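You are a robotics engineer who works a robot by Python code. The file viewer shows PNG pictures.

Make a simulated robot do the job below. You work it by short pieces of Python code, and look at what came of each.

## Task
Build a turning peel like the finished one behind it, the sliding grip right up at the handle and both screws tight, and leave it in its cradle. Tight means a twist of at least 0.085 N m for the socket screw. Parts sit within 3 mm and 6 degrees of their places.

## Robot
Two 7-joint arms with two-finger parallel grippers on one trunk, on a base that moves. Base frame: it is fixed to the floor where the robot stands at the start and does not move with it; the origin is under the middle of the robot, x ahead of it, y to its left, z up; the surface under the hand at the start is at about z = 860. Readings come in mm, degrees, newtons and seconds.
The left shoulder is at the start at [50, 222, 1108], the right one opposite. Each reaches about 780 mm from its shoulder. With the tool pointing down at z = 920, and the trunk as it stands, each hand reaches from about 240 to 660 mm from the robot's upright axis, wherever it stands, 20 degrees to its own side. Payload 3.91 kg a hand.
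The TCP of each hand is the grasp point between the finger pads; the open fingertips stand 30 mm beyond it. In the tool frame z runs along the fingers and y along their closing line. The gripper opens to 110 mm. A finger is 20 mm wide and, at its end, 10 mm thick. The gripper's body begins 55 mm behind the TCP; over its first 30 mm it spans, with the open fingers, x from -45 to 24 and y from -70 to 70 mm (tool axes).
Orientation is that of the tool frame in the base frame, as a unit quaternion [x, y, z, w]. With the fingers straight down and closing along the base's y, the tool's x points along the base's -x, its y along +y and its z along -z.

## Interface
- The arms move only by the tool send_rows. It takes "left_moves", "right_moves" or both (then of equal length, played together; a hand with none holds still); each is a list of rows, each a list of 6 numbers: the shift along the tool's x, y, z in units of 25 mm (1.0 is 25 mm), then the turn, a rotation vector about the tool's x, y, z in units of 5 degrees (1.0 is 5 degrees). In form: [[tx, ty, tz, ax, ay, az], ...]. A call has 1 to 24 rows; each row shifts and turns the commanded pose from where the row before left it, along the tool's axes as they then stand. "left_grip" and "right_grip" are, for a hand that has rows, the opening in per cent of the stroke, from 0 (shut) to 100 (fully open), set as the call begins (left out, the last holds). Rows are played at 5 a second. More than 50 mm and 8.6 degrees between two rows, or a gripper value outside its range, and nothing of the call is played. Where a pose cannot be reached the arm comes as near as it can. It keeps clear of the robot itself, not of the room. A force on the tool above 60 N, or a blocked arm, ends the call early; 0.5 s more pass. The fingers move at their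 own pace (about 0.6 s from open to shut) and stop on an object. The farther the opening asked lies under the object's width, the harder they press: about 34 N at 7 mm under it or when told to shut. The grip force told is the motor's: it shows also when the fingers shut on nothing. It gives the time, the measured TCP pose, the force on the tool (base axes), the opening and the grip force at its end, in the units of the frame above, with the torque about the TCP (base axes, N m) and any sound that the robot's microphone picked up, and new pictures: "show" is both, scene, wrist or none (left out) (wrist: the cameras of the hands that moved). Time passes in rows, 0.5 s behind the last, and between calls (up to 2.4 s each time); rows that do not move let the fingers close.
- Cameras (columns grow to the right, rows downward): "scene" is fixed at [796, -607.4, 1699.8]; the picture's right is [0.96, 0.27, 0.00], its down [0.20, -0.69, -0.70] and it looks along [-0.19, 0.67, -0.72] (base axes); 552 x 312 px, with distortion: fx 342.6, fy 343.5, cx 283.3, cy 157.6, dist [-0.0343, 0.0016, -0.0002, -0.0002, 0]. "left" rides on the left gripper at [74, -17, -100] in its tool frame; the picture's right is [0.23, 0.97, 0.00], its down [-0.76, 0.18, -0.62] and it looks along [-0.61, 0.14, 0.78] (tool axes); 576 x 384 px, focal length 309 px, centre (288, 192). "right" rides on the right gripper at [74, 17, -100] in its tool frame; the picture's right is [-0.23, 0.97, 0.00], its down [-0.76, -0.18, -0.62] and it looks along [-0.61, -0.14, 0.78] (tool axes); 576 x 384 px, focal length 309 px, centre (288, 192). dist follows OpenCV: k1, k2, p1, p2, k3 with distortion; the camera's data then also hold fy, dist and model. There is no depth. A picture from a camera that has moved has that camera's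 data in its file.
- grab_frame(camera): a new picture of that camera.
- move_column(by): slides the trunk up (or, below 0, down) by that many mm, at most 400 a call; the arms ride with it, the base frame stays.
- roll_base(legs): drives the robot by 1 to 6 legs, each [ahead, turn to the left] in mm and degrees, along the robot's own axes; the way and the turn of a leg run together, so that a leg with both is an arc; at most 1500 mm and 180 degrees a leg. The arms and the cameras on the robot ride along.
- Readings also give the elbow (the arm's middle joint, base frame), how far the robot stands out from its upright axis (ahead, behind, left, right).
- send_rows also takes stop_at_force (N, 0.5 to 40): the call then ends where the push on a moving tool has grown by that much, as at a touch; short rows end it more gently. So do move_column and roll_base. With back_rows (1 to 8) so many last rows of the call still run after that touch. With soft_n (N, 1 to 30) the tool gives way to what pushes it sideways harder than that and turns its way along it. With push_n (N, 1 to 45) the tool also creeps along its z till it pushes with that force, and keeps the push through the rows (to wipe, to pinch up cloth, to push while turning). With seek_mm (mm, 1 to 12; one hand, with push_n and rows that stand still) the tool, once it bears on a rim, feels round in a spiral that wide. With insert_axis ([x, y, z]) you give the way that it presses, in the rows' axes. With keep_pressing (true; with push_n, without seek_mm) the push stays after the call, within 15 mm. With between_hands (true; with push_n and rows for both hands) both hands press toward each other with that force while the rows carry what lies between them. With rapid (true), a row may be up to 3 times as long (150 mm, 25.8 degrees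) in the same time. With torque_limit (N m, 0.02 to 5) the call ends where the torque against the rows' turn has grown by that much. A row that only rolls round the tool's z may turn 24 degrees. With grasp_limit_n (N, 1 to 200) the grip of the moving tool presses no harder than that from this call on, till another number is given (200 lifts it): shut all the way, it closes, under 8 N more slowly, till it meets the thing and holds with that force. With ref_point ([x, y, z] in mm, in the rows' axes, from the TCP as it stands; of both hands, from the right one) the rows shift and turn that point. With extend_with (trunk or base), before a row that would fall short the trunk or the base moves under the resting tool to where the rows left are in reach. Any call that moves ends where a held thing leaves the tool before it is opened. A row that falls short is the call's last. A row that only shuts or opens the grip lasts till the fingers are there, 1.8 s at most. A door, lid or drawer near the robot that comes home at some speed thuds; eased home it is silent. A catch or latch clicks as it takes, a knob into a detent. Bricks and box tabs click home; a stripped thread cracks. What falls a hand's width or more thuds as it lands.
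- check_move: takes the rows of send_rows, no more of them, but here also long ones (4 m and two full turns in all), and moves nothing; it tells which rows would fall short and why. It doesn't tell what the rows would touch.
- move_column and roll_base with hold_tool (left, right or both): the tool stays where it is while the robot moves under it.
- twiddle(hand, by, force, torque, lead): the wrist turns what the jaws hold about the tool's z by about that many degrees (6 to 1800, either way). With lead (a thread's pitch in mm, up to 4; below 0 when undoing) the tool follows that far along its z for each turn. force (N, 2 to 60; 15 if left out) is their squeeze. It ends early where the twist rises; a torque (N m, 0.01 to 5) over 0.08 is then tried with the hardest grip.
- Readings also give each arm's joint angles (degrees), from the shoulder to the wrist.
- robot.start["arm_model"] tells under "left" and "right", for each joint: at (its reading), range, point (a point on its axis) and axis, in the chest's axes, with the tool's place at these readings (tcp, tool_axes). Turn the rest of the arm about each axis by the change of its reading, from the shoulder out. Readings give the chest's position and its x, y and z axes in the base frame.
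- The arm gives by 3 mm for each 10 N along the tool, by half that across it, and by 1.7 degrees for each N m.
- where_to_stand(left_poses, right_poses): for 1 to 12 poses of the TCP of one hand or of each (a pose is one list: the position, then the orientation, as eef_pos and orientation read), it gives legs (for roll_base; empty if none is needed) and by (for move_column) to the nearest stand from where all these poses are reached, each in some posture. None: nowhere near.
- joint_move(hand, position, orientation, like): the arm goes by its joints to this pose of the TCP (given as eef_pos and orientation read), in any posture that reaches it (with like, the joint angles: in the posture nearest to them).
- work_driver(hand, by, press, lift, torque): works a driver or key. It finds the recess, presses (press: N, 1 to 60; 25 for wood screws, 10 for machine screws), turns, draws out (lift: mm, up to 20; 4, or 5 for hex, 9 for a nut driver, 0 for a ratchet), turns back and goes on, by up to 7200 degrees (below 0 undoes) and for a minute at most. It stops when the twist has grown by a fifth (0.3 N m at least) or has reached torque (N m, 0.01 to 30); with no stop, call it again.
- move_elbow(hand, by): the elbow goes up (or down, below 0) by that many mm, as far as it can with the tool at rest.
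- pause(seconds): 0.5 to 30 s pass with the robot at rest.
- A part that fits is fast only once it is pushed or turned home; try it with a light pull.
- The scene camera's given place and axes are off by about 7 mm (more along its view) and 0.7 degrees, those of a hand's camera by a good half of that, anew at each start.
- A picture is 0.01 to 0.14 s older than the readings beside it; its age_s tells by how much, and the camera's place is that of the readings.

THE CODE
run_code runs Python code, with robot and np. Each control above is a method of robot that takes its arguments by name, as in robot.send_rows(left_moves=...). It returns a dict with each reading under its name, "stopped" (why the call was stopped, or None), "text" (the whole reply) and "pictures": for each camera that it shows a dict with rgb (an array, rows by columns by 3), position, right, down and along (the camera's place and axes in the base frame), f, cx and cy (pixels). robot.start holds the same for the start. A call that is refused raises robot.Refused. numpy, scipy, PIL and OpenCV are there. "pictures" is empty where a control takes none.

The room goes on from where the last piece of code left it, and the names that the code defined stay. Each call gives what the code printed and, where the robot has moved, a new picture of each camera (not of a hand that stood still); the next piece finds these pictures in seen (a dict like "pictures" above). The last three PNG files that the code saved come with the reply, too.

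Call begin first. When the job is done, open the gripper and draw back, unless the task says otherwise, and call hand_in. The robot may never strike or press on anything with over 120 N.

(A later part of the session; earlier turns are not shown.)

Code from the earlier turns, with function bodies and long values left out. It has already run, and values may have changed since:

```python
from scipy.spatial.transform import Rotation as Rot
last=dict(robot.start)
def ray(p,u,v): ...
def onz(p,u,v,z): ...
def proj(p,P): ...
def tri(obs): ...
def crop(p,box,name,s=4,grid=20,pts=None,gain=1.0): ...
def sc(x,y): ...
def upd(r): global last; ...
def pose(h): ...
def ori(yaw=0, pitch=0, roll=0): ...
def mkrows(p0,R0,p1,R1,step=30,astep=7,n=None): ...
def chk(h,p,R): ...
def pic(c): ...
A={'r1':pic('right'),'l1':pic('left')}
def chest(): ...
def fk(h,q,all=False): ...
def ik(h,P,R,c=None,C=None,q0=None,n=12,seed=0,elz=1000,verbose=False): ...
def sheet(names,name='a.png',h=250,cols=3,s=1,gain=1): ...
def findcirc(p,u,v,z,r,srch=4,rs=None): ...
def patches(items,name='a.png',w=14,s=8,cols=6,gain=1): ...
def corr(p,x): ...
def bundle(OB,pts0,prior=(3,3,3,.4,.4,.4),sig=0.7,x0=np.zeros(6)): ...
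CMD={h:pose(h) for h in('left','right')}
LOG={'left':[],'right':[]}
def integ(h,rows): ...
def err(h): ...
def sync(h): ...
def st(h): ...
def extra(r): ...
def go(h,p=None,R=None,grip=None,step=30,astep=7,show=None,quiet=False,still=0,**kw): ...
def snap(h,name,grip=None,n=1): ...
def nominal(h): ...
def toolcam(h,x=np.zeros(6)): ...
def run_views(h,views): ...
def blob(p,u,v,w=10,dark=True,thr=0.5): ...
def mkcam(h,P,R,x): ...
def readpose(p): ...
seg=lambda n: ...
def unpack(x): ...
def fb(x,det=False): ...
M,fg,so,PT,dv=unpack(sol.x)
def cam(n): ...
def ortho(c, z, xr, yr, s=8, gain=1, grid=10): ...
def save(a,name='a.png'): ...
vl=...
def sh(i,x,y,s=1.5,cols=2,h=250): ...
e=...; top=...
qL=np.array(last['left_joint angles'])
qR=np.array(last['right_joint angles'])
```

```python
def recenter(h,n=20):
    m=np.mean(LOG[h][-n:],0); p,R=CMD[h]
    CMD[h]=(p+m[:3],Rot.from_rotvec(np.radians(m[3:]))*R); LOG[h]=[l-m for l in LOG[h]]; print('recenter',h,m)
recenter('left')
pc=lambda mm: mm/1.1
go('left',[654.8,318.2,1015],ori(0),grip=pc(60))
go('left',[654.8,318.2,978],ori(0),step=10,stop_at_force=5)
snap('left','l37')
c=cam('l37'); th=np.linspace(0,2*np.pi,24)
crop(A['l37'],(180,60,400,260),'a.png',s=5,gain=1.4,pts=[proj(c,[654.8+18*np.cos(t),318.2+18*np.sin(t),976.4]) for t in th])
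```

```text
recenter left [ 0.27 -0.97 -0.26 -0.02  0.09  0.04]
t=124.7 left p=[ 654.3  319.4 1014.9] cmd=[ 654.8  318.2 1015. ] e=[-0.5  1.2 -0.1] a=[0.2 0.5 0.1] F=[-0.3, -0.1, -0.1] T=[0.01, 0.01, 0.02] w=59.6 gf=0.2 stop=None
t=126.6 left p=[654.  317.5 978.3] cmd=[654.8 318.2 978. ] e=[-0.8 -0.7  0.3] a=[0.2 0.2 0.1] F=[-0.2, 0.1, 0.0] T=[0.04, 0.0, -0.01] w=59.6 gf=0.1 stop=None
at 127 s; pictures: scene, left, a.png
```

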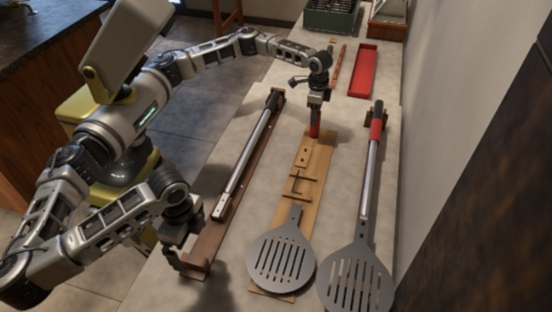

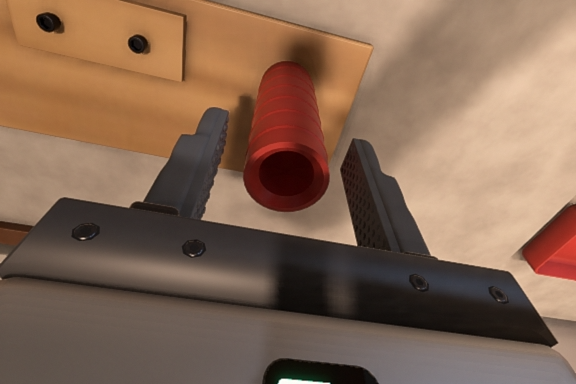

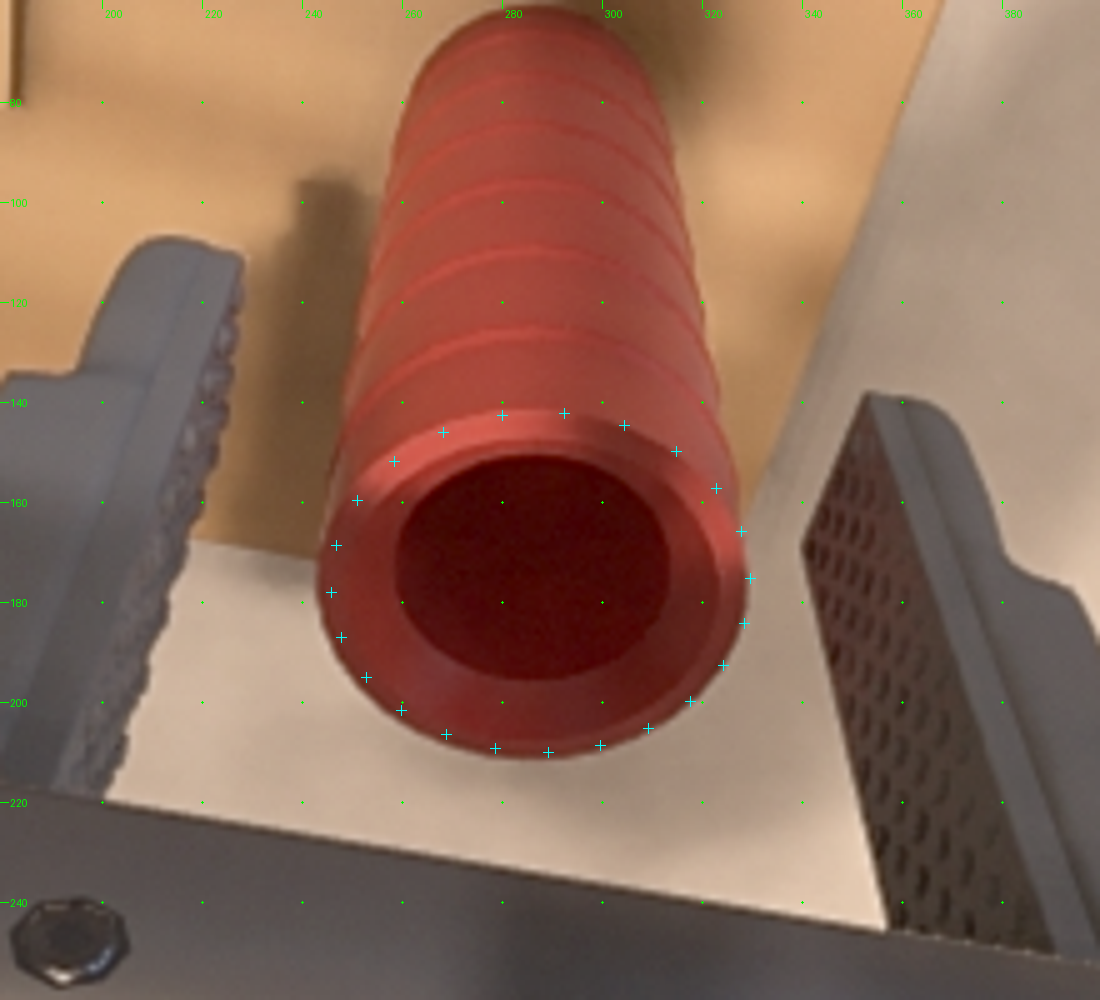

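```python
def grip(h,g,n=5,**kw):
    r=upd(robot.send_rows(**{h+'_moves':[[0]*6]*n,h+'_grip':g},**kw)); st(h); extra(r); return r
grip('left',pc(42),n=3)
grip('left',0,grasp_limit_n=20,n=6)
go('left',[654.8,318.2,1090],step=15)
G=Rot.from_euler('x',-45,degrees=True)
Ps=np.array([520,20,1020.]); Rr=G*ori(-90,-90); Rl=G*ori(0); Pl=Ps+G.apply([0,0,61.6]); Pr=Ps-Rr.apply([0,0,15])
go('left',[540,200,1090],ori(0))
go('left',Pl,Rl)
go('right',[520,-200,1080],ori(-90),grip=pc(64))
go('right',Pr-Rr.apply([0,0,55]),Rr)
snap('right','r30');snap('left','l38')
```

```text
t=127.8 left p=[653.9 317.5 978.3] cmd=[654.8 318.2 978. ] e=[-0.9 -0.7  0.3] a=[0.2 0.2 0.1] F=[0.0, 0.2, -0.6] T=[-0.03, 0.0, 0.02] w=41.7 gf=0.1 stop=None
   left_mean force [0.0, 0.16, -0.03]
   right_mean force [0.18, -0.13, -0.04]
t=129.4 left p=[653.9 317.4 978.4] cmd=[654.8 318.2 978. ] e=[-0.9 -0.8  0.4] a=[0.2 0.2 0.1] F=[0.1, 0.1, -0.4] T=[0.01, -0.01, 0.02] w=36.5 gf=17.7 stop=None
   left_mean force [-0.03, 0.02, 0.03]
   right_mean force [0.15, 0.36, 0.08]
t=131.5 left p=[ 654.1  318.3 1088.2] cmd=[ 654.8  318.2 1090. ] e=[-0.7  0.1 -1.8] a=[0.2 0.2 0.1] F=[-0.9, 1.2, -1.1] T=[-0.02, 0.03, 0.02] w=36.5 gf=17.7 stop=None
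t=133.1 left p=[ 540.3  199.4 1090.9] cmd=[ 540.  200. 1090.] e=[ 0.3 -0.6  0.9] a=[-0.1 -0.1  0. ] F=[-0.2, 0.0, 0.4] T=[-0.02, 0.0, -0.01] w=36.5 gf=17.4 stop=None
t=134.9 left p=[ 520.3   62.8 1064.8] cmd=[ 520.    63.6 1063.6] e=[ 0.3 -0.8  1.2] a=[-0.  0.  0.] F=[-0.5, -0.6, -0.8] T=[0.04, -0.01, 0.01] w=36.5 gf=17.5 stop=None
t=138.0 right p=[ 519.3 -201.8 1079.9] cmd=[ 520. -200. 1080.] e=[-0.7 -1.8 -0.1] a=[ 0.4  0.1 -0. ] F=[-0.8, 0.1, -0.4] T=[0.02, -0.02, 0.04] w=64.2 gf=0.1 stop=None
t=139.9 right p=[ 518.   -29.6 1069.7] cmd=[ 520.   -29.5 1069.5] e=[-2.  -0.1  0.2] a=[ 0.3 -0.1  0.2] F=[0.5, -0.6, -0.5] T=[0.01, 0.0, 0.01] w=64.2 gf=0.0 stop=None
at 140 s; pictures: scene, right, left
```

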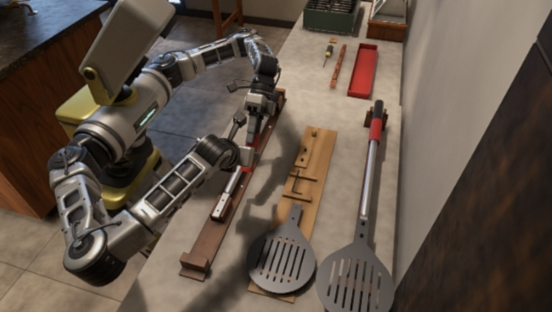

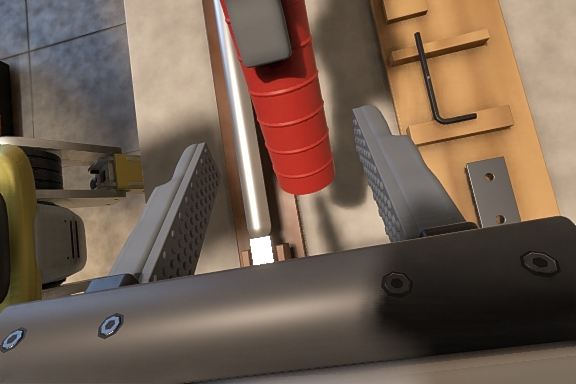

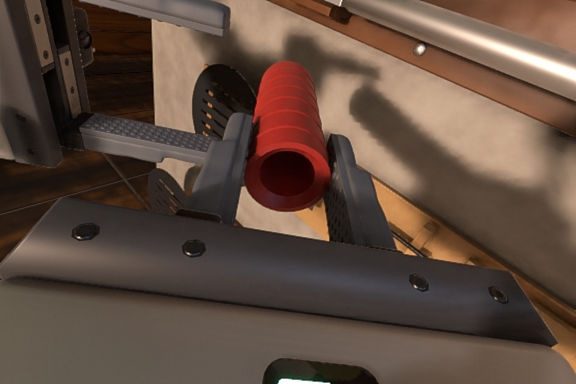

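```python
recenter('right')
go('right',Pr,Rr,step=10,stop_at_force=5)
snap('right','r31')
def tc(h,n):
    c=toolcam(h,M[h]); c['rgb']=A[n]['rgb']; return c
def cylpts(c,P0,P1,r,n=12):
    P0=np.array(P0,float);P1=np.array(P1,float);a=(P1-P0)/np.linalg.norm(P1-P0); out=[]
    for t in np.linspace(0,1,n):
        P=P0+(P1-P0)*t; v=P-c['position']; v=v-a*(v@a); D=np.linalg.norm(v); v/=D; s=np.cross(a,v); k=r/D
        for sg in(1,-1): out.append(proj(c,P+r*(sg*s*np.sqrt(1-k*k)-v*k)))
    return out
def circpts(c,P,a,r,n=24):
    a=np.array(a,float);a/=np.linalg.norm(a); u=np.cross(a,[.3,.5,.8]);u/=np.linalg.norm(u);v=np.cross(a,u)
    return [proj(c,np.array(P)+r*(u*np.cos(t)+v*np.sin(t))) for t in np.linspace(0,2*np.pi,n,endpoint=False)]
c=tc('right','r31')
crop(A['r31'],(160,0,420,270),'a.png',s=4,gain=1.3,pts=cylpts(c,[60,0,15],[-50,0,15],18.5)+circpts(c,[-50,0,15],[1,0,0],18.5))
```

```text
recenter right [-0.85 -0.15  0.87  0.16 -0.12  0.03]
t=143.1 right p=[ 517.2    8.7 1030.7] cmd=[ 520.     9.4 1030.6] e=[-2.8 -0.7  0.1] a=[ 0.3 -0.1  0.2] F=[0.3, -0.5, -0.4] T=[-0.01, -0.01, -0.02] w=64.2 gf=0.1 stop=None
at 143 s; pictures: scene, right, a.png
```

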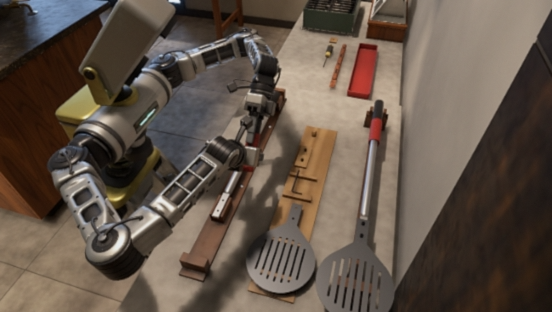

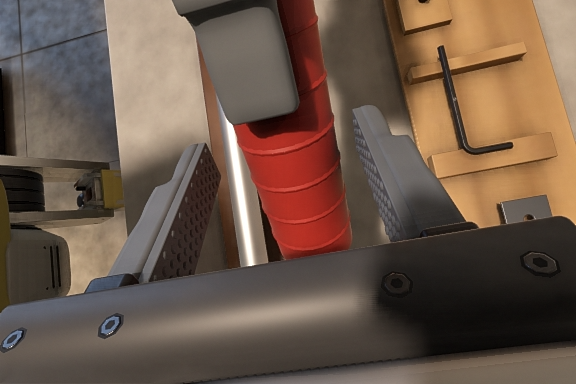

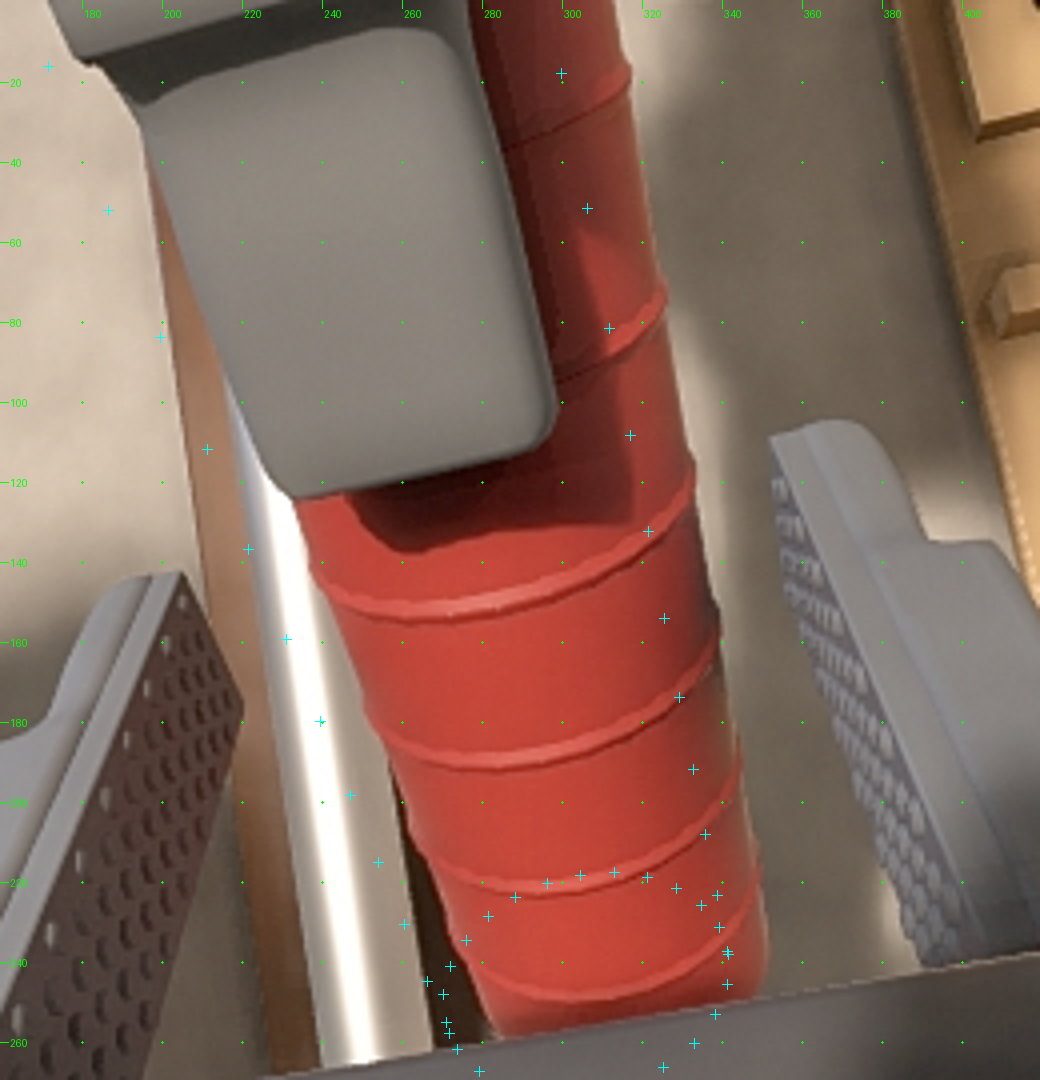

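```python
def shift(h,d,**kw):
    p,R=CMD[h]; return go(h,p+R.apply(d),R,**kw)
shift('right',[0,5.5,0])
snap('right','r32');snap('left','l39'); st('left')
c=tc('right','r32')
crop(A['r32'],(160,0,420,270),'a.png',s=4,gain=1.3,pts=cylpts(c,[60,0,15],[-50,0,15],18.5))
c=tc('left','l39')
crop(A['l39'],(160,0,420,270),'b.png',s=4,gain=1.3,pts=cylpts(c,[0,0,1.6],[0,0,111.6],18.5)+circpts(c,[0,0,1.6],[0,0,1],18.5)+circpts(c,[0,0,111.6],[0,0,1],18.5))
```

```text
t=144.0 right p=[ 523.2    8.7 1030. ] cmd=[ 525.5    9.4 1030.6] e=[-2.3 -0.7 -0.6] a=[0.1 0.3 0.1] F=[0.3, 0.5, -0.8] T=[0.02, 0.01, -0.01] w=64.2 gf=0.1 stop=None
t=144.6 left p=[ 520.6   63.2 1064.7] cmd=[ 520.    63.6 1063.6] e=[ 0.6 -0.4  1.1] a=[0.1 0.  0. ] F=[0.7, -0.6, -0.3] T=[0.04, 0.02, 0.01] w=36.5 gf=18.2 stop=None
at 145 s; pictures: scene, right, a.png, b.png
```

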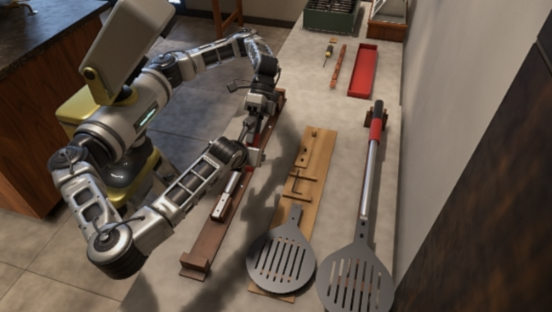

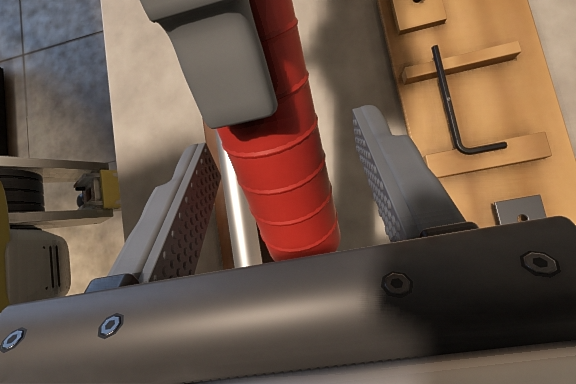

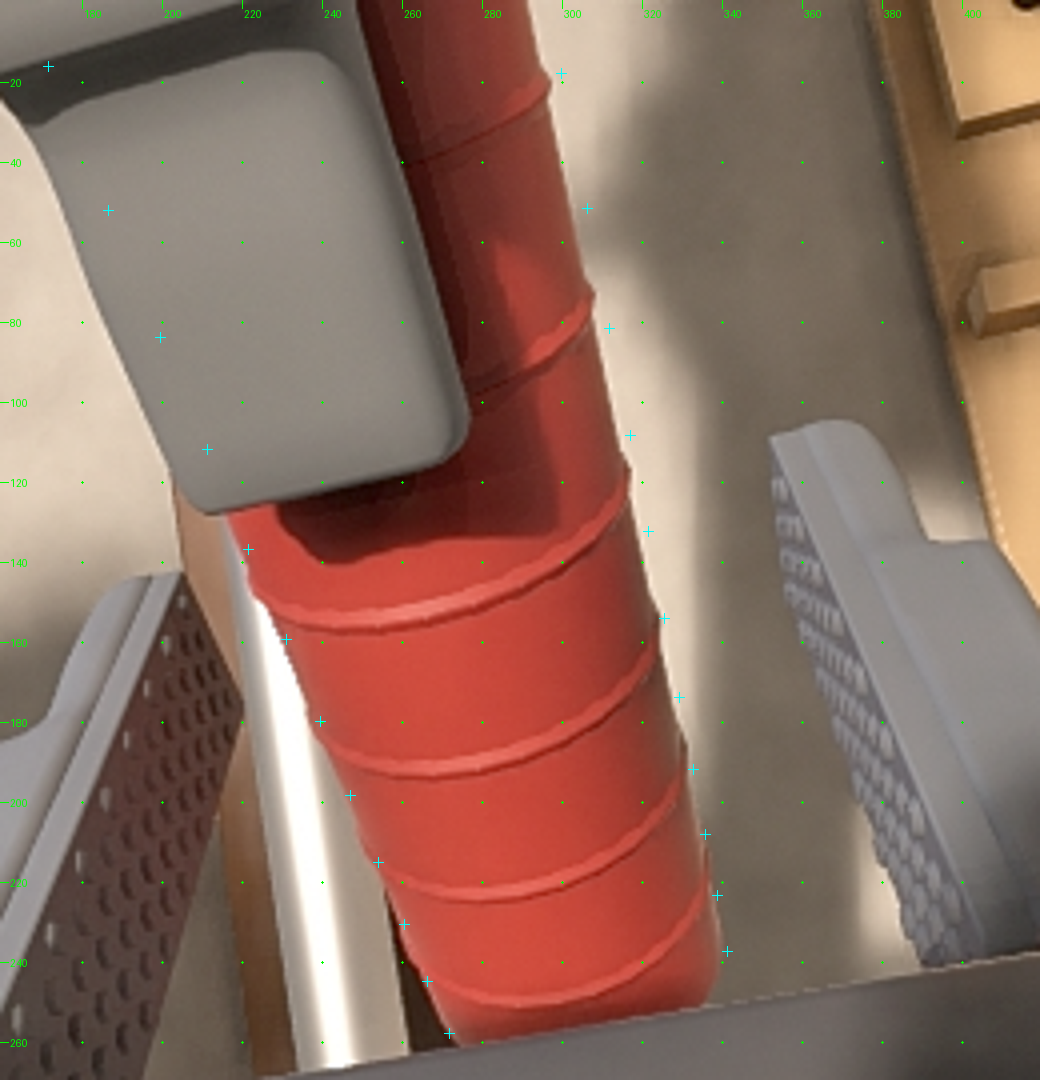

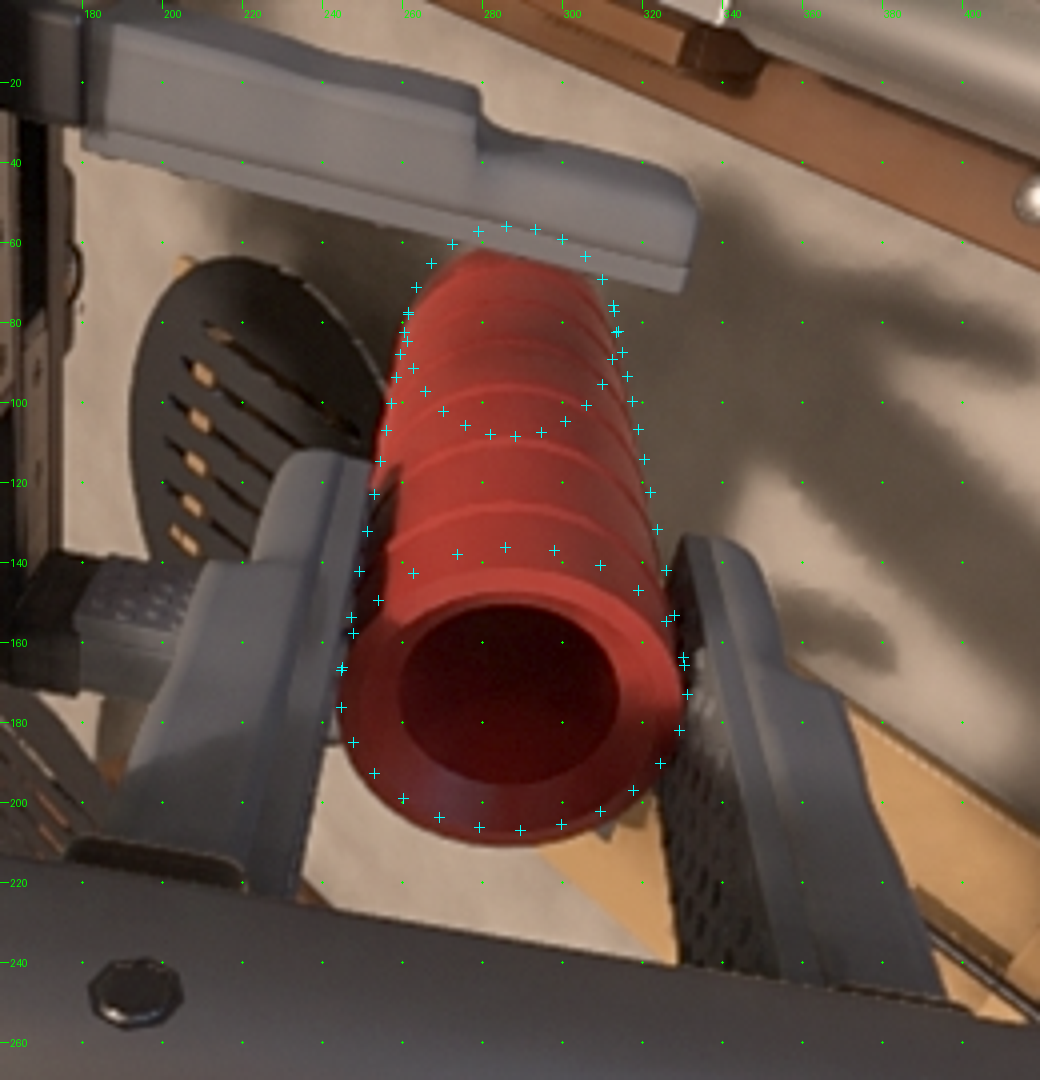

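```python
shift('right',[0,-0.5,0])
grip('right',pc(43),n=3)
grip('right',0,grasp_limit_n=28,n=6); st('left')
grip('left',pc(60),n=4)
shift('left',[0,0,-70],step=15)
go('left',[470,260,1080],ori(0))
go('right',[520,-150,1020],ori(-90))
snap('right','r33')
c=tc('right','r33')
crop(A['r33'],(140,0,420,270),'a.png',s=4,gain=1.3,pts=cylpts(c,[60,0,15],[-50,0,15],18.4)+circpts(c,[60,0,15],[1,0,0],18.4))
```

```text
t=144.9 right p=[ 523.4    8.6 1030.4] cmd=[ 525.     9.4 1030.6] e=[-1.6 -0.8 -0.2] a=[0.1 0.3 0.1] F=[-0.6, 0.5, -0.6] T=[0.0, -0.04, 0.01] w=64.2 gf=0.0 stop=None
t=146.3 right p=[ 523.3    8.1 1031.4] cmd=[ 525.     9.4 1030.6] e=[-1.7 -1.3  0.8] a=[0.1 0.3 0.1] F=[0.1, -0.5, 0.1] T=[-0.02, 0.03, 0.0] w=43.1 gf=0.1 stop=None
   left_mean force [-0.09, 0.11, -0.75]
   right_mean force [-0.16, -0.18, -0.04]
t=147.9 right p=[ 523.5    8.3 1031.4] cmd=[ 525.     9.4 1030.6] e=[-1.5 -1.1  0.8] a=[0.2 0.3 0.3] F=[-2.2, -1.1, 0.4] T=[0.03, 0.02, 0.08] w=36.3 gf=26.8 stop=None
   left_mean force [1.52, 0.23, -0.68]
   right_mean force [-1.62, -0.19, 0.09]
t=147.9 left p=[ 521.    62.3 1064.8] cmd=[ 520.    63.6 1063.6] e=[ 1.  -1.3  1.2] a=[ 0.1 -0.2  0.2] F=[3.1, 0.4, -1.3] T=[0.01, -0.05, 0.07] w=36.5 gf=17.5 stop=None
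t=149.1 left p=[ 520.1   62.3 1063.7] cmd=[ 520.    63.6 1063.6] e=[ 0.1 -1.3  0.1] a=[ 0.1 -0.2  0.2] F=[-1.0, -0.3, 0.6] T=[0.01, -0.01, -0.02] w=59.6 gf=0.1 stop=None
   left_mean force [0.42, 0.49, -0.38]
   right_mean force [-0.81, -0.06, -0.03]
t=150.5 left p=[ 519.9  113.7 1111.4] cmd=[ 520.   113.1 1113.1] e=[-0.1  0.6 -1.7] a=[ 0.1 -0.2  0.2] F=[0.4, 0.1, 0.2] T=[0.02, -0.01, -0.04] w=59.6 gf=0.1 stop=None
t=152.5 left p=[ 470.   260.4 1082.7] cmd=[ 470.  260. 1080.] e=[0.  0.4 2.7] a=[ 0.  -0.  -0.1] F=[0.4, -0.2, 0.3] T=[-0.05, 0.01, -0.01] w=59.6 gf=0.1 stop=None
t=154.4 right p=[ 518.9 -150.7 1018.6] cmd=[ 520. -150. 1020.] e=[-1.1 -0.7 -1.4] a=[0.1 0.4 0. ] F=[0.5, 0.5, 0.6] T=[-0.01, -0.01, 0.02] w=36.3 gf=26.6 stop=None
at 155 s; pictures: scene, right, left, a.png
```

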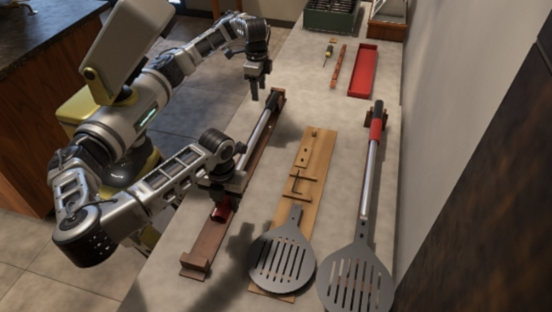

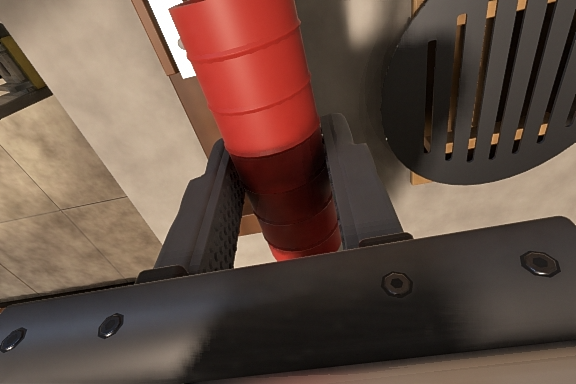

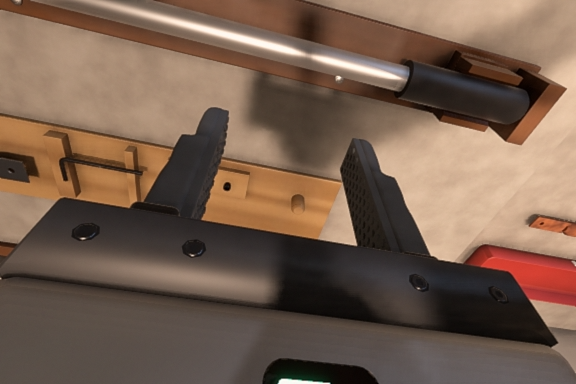

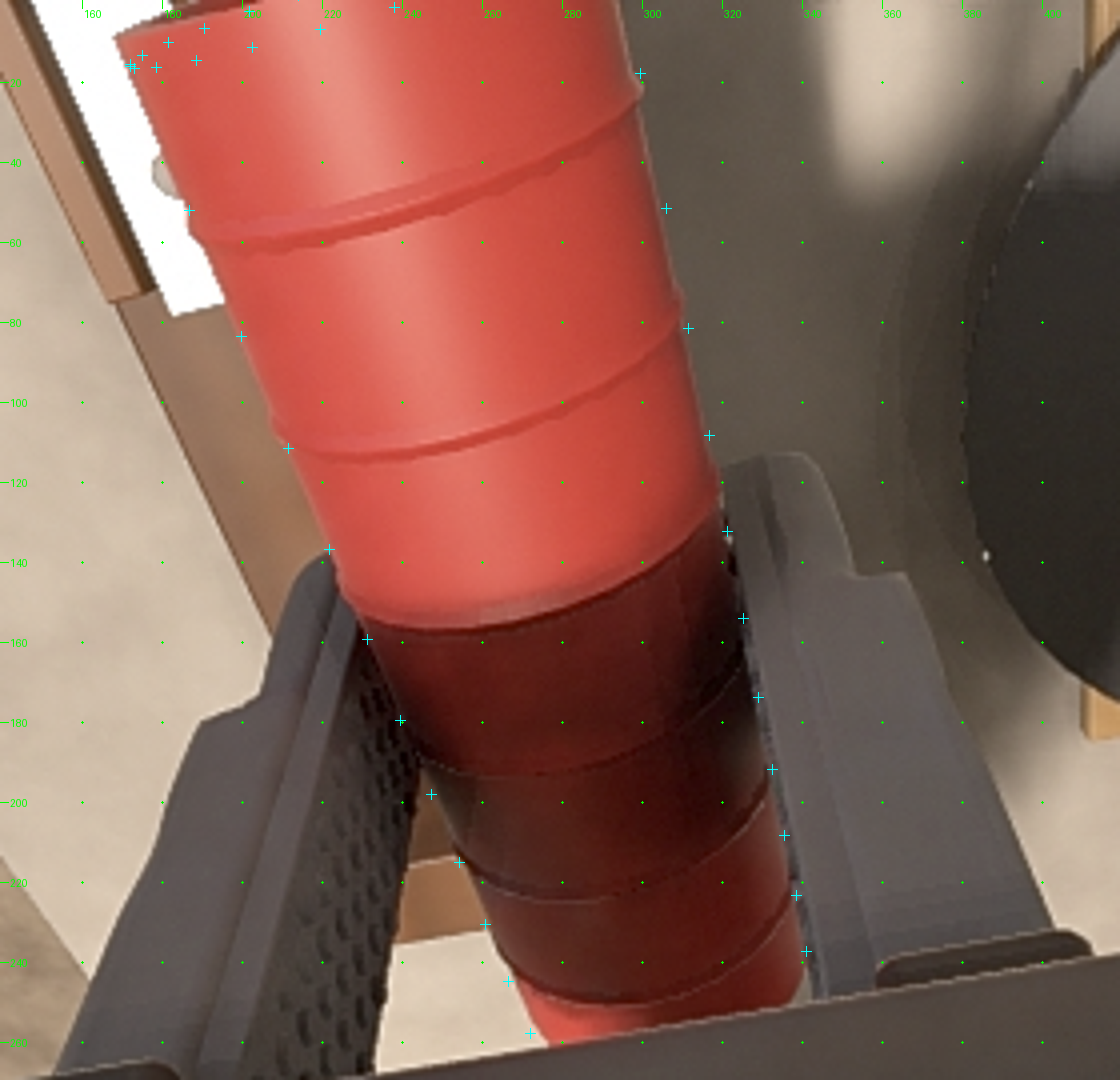

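```python
go('left',[465.2,230,1000],ori(-90),grip=pc(50))
go('left',[465.2,230,921],step=12,stop_at_force=5)
snap('left','l40')
c=tc('left','l40')
crop(A['l40'],(160,0,420,270),'a.png',s=4,gain=1.3,pts=cylpts(c,[60,0,19],[-50,0,19],11))
```

```text
t=157.7 left p=[465.3 229.2 998.9] cmd=[ 465.2  230.  1000. ] e=[ 0.1 -0.8 -1.1] a=[0.2 0.2 0. ] F=[0.1, 0.1, 0.3] T=[-0.04, 0.02, -0.01] w=49.8 gf=0.0 stop=None
t=161.2 left p=[466.1 230.4 919.4] cmd=[465.2 230.  921. ] e=[ 0.9  0.4 -1.6] a=[0.2 0.2 0.2] F=[0.3, -1.0, -0.5] T=[0.0, 0.03, 0.01] w=49.8 gf=0.1 stop=None
at 162 s; pictures: scene, left, a.png
```

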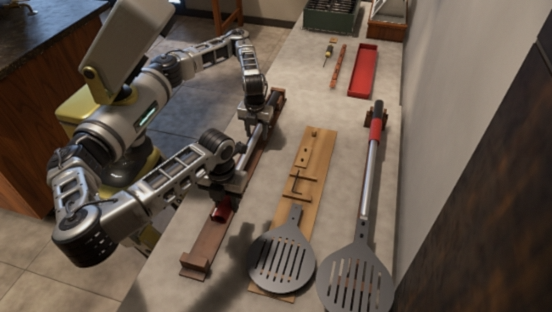

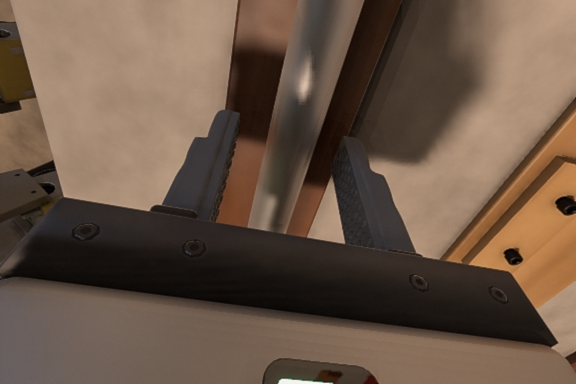

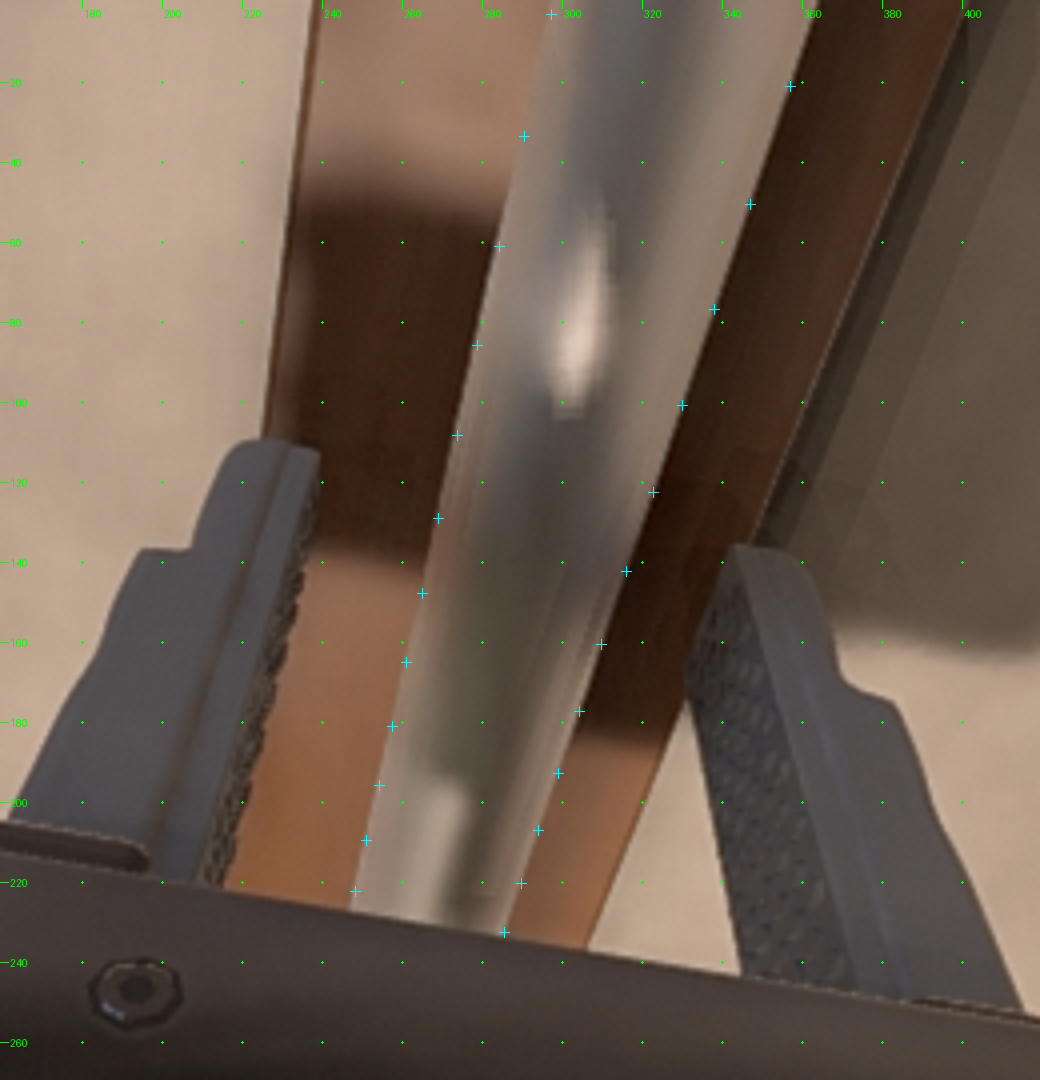

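```python
grip('left',pc(28),n=3)
grip('left',0,grasp_limit_n=200,n=5)
L0=CMD['left']
piv=np.array([465.2,468,885.]); T4=Rot.from_euler('x',-4,degrees=True)
go('left',piv+T4.apply(L0[0]-piv)+[0,-1.5,0],T4*L0[1],step=2,astep=.5,still=3)
go('right',[495,-90,1030],ori(-130)); snap('right','r34')
go('right',[500,-120,1020],ori(-180)); snap('right','r35')
sheet(['r34','r35'],cols=1,s=2.5)
```

```text
t=162.9 left p=[466.5 229.9 920.1] cmd=[465.2 230.  921. ] e=[ 1.3 -0.1 -0.9] a=[0.2 0.2 0.2] F=[-0.2, 0.5, -0.9] T=[-0.03, -0.02, 0.03] w=28.5 gf=0.0 stop=None
   left_mean force [-0.17, -0.09, -0.27]
   right_mean force [0.18, -0.04, 0.08]
t=164.3 left p=[466.5 229.9 920.1] cmd=[465.2 230.  921. ] e=[ 1.3 -0.1 -0.9] a=[0.2 0.2 0. ] F=[-1.1, 0.3, 0.4] T=[0.01, 0.01, 0.04] w=21.1 gf=34.3 stop=None
   left_mean force [-0.02, -0.1, -0.19]
   right_mean force [0.03, -0.08, -0.03]
t=166.8 left p=[465.4 229.9 934.2] cmd=[465.2 231.6 937.5] e=[ 0.2 -1.7 -3.3] a=[ 0.4 -0.2  0.2] F=[-0.6, -1.5, -2.5] T=[-0.01, -0.01, 0.06] w=21.1 gf=34.0 stop=None
   left_mean force [-0.29, -1.35, -2.46]
   right_mean force [-0.02, -0.14, -0.42]
t=168.6 right p=[ 495.6  -90.3 1029.4] cmd=[ 495.  -90. 1030.] e=[ 0.6 -0.3 -0.6] a=[-0.2  0.3  0.1] F=[0.9, -1.0, 0.1] T=[0.01, 0.01, -0.01] w=36.3 gf=26.5 stop=None
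t=170.8 right p=[ 500.1 -120.6 1018.7] cmd=[ 500. -120. 1020.] e=[ 0.1 -0.6 -1.3] a=[-0.   0.5 -0.2] F=[-0.2, 0.0, 0.8] T=[0.0, 0.02, 0.03] w=36.3 gf=26.2 stop=None
at 171 s; pictures: scene, right, left, a.png
```

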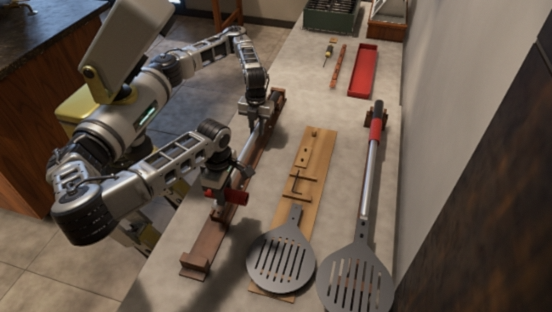

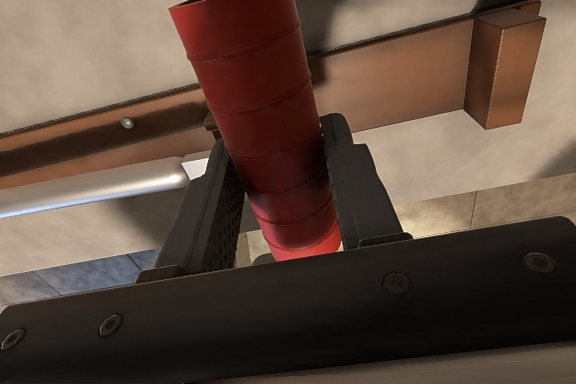

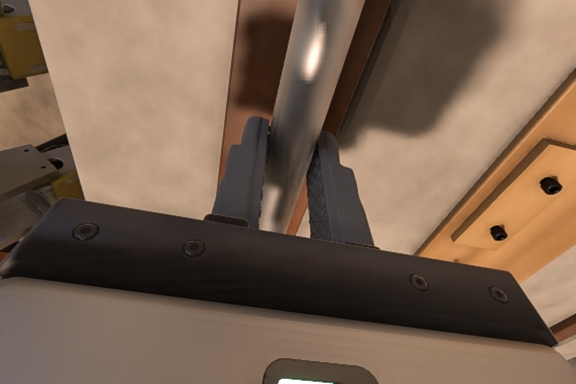

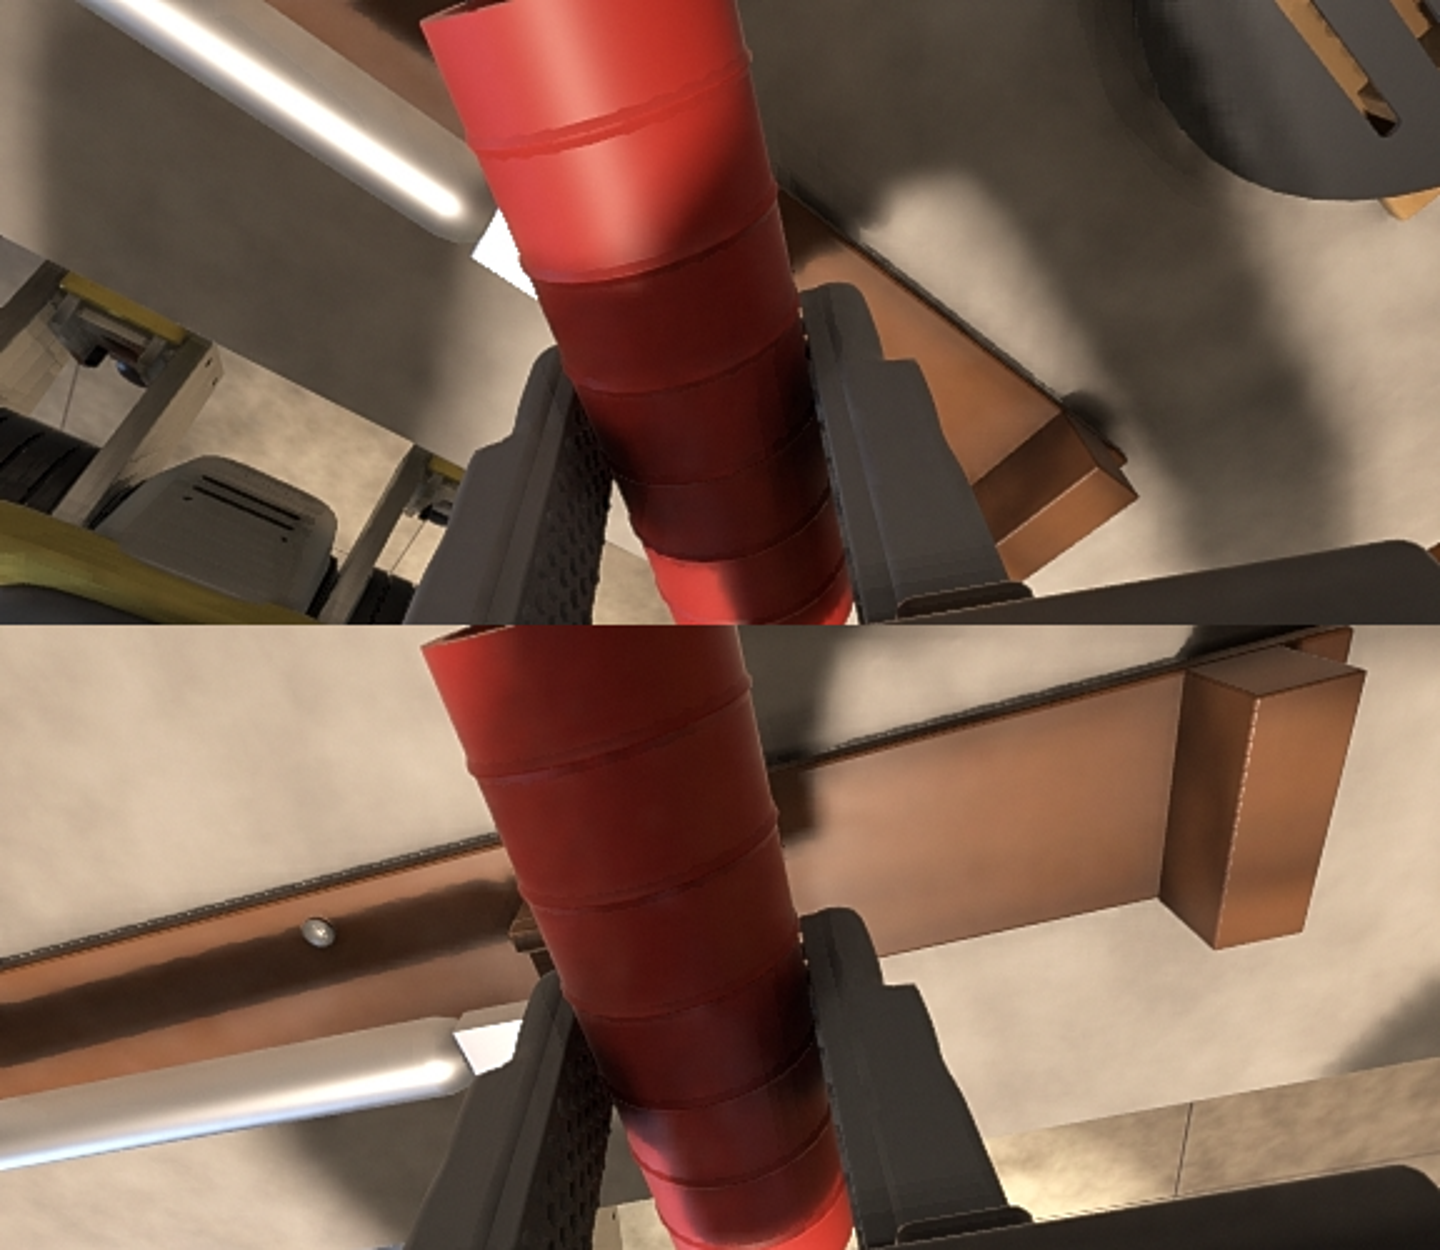

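```python
go('right',[525,-110,1005],ori(-90)); snap('right','r36')
go('right',[412,-110,1005],ori(-90)); snap('right','r37')
sheet(['r36','r37'],cols=1,s=2.5)
for k in('H1','H2'):
    q=piv+T4.apply(PT[k]-piv); print(q,proj(cam('r36'),q),proj(cam('r37'),q))
```

```text
t=174.1 right p=[ 524.6 -110.1 1003.6] cmd=[ 525. -110. 1005.] e=[-0.4 -0.1 -1.4] a=[-0.2  0.2  0.3] F=[0.7, 0.3, -0.2] T=[0.02, -0.03, 0.0] w=36.3 gf=27.6 stop=None
t=175.7 right p=[ 412.1 -110.5 1003.4] cmd=[ 412. -110. 1005.] e=[ 0.1 -0.5 -1.6] a=[-0.   0.   0.2] F=[0.9, 0.3, 0.0] T=[0.0, 0.01, 0.01] w=36.3 gf=26.8 stop=None
[ 465.17 -109.61  946.42] [175.26 141.2 ] [385.18  93.13]
[465.16 -71.75 943.83] [140.95  69.82] [380.09   5.82]
at 176 s; pictures: scene, right, a.png
```

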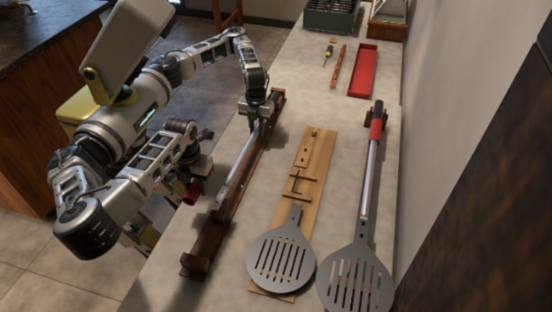

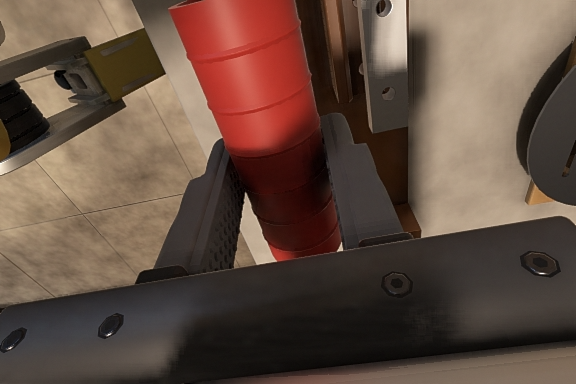

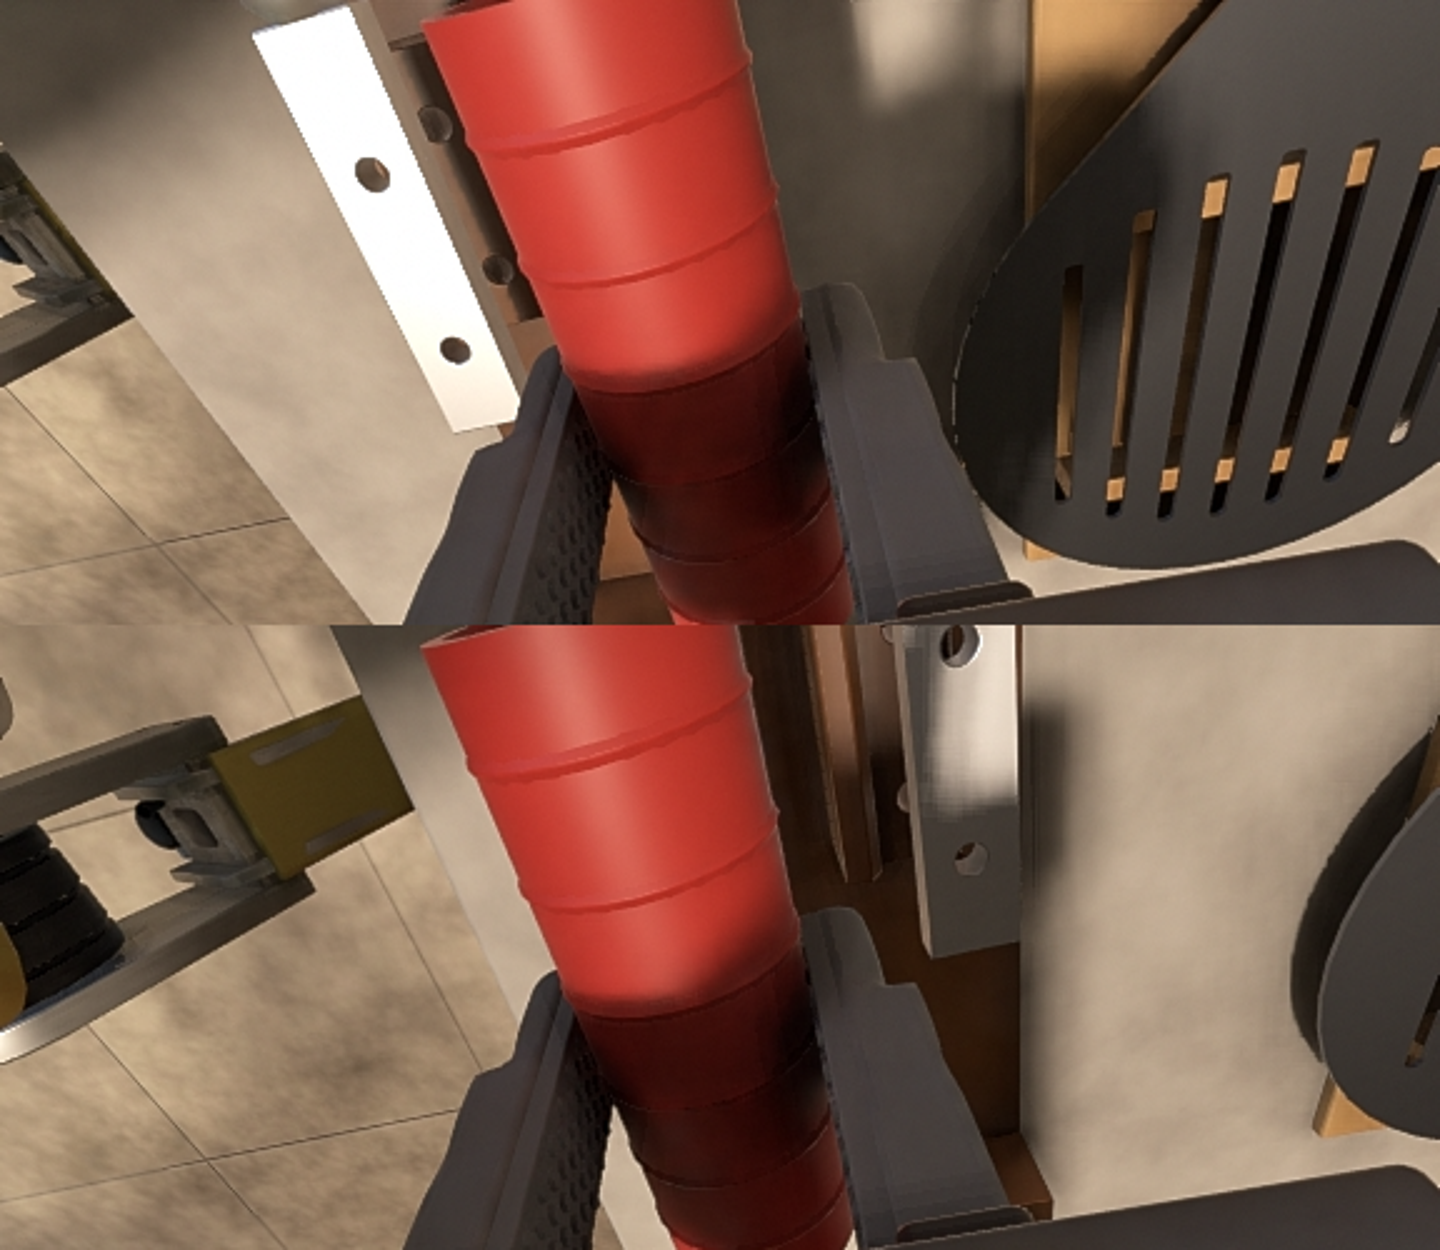

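```python
f25=lambda i,x,y:(x/2.5-.3,y/2.5-250*i-.3)
h1,e=tri([(cam('r36'),*f25(0,456,350)),(cam('r37'),*f25(1,971,859))]);print(h1,e)
h2,e=tri([(cam('r36'),*f25(0,372,175)),(cam('r37'),*f25(1,961,642))]);print(h2,e)
print(np.mean(LOG['right'][-5:],0))
```

```text
[ 467.4  -111.39  942.9 ] [[0.1, 0.3], [-0.1, -0.4]]
[467.43 -72.95 941.28] [[-0.1, -0.1], [0.0, 0.2]]
[-0.14 -0.44 -1.26 -0.07  0.26  0.06]
at 176 s; pictures: none, as the robot has not moved
```

```python
recenter('right',5)
Tt=Rot.from_euler('x',-3.65,degrees=True)*Rot.from_euler('z',0.25,degrees=True)
ax=Tt.apply([0,1,0]); Pax=np.array([467.4,-111.4,938.9]); Rt=Tt*ori(-90)
def slv(yf): # TCP for sleeve front at y=yf
    return Pax+ax*(yf-Pax[1])/ax[1]-Rt.apply([62,0,15])
go('right',slv(-155)+[0,0,50],Rt)
go('right',slv(-155),Rt,step=15)
go('right',slv(-137),Rt,step=8); snap('right','r38')
r=go('right',slv(-115),Rt,step=2.5,stop_at_force=4); st('left'); snap('right','r39')
sheet(['r38','r39'],cols=1,s=2.5,h=120)
crop(pic('scene'),(170,150,290,260),'b.png',s=8,grid=0,gain=1.3)
```

```text
recenter right [-0.14 -0.44 -1.26 -0.07  0.26  0.06]
t=177.2 right p=[ 468.5 -218.8 1009.3] cmd=[ 467.9 -215.9 1010.6] e=[ 0.6 -2.9 -1.3] a=[ 0.2 -0.  -0. ] F=[-0.3, -0.3, -0.7] T=[-0.02, -0.01, 0.03] w=36.3 gf=27.1 stop=None
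t=178.4 right p=[ 468.6 -216.6  959. ] cmd=[ 467.9 -215.9  960.6] e=[ 0.7 -0.7 -1.6] a=[ 0.  -0.1 -0. ] F=[0.0, -0.5, -0.3] T=[0.0, 0.01, 0.02] w=36.3 gf=27.0 stop=None
t=179.2 right p=[ 467.7 -198.   958.3] cmd=[ 467.8 -197.9  959.4] e=[-0.1 -0.1 -1.1] a=[-0.1 -0.2 -0.1] F=[-0.2, 0.0, -1.2] T=[-0.04, 0.0, 0.0] w=36.3 gf=27.1 stop=None
t=181.8 right p=[ 466.6 -178.2  957.1] cmd=[ 467.7 -175.9  958. ] e=[-1.1 -2.3 -0.9] a=[ 0.1 -0.2 -0. ] F=[1.0, -0.4, 0.1] T=[0.02, 0.01, 0.0] w=36.3 gf=26.6 stop=None
t=181.8 left p=[466.1 231.2 935. ] cmd=[465.2 231.6 937.5] e=[ 0.9 -0.4 -2.5] a=[-0.1  0.4  0.1] F=[-0.5, -4.2, -2.2] T=[0.05, 0.0, -0.03] w=21.1 gf=34.2 stop=None
at 182 s; pictures: scene, right, a.png, b.png
```

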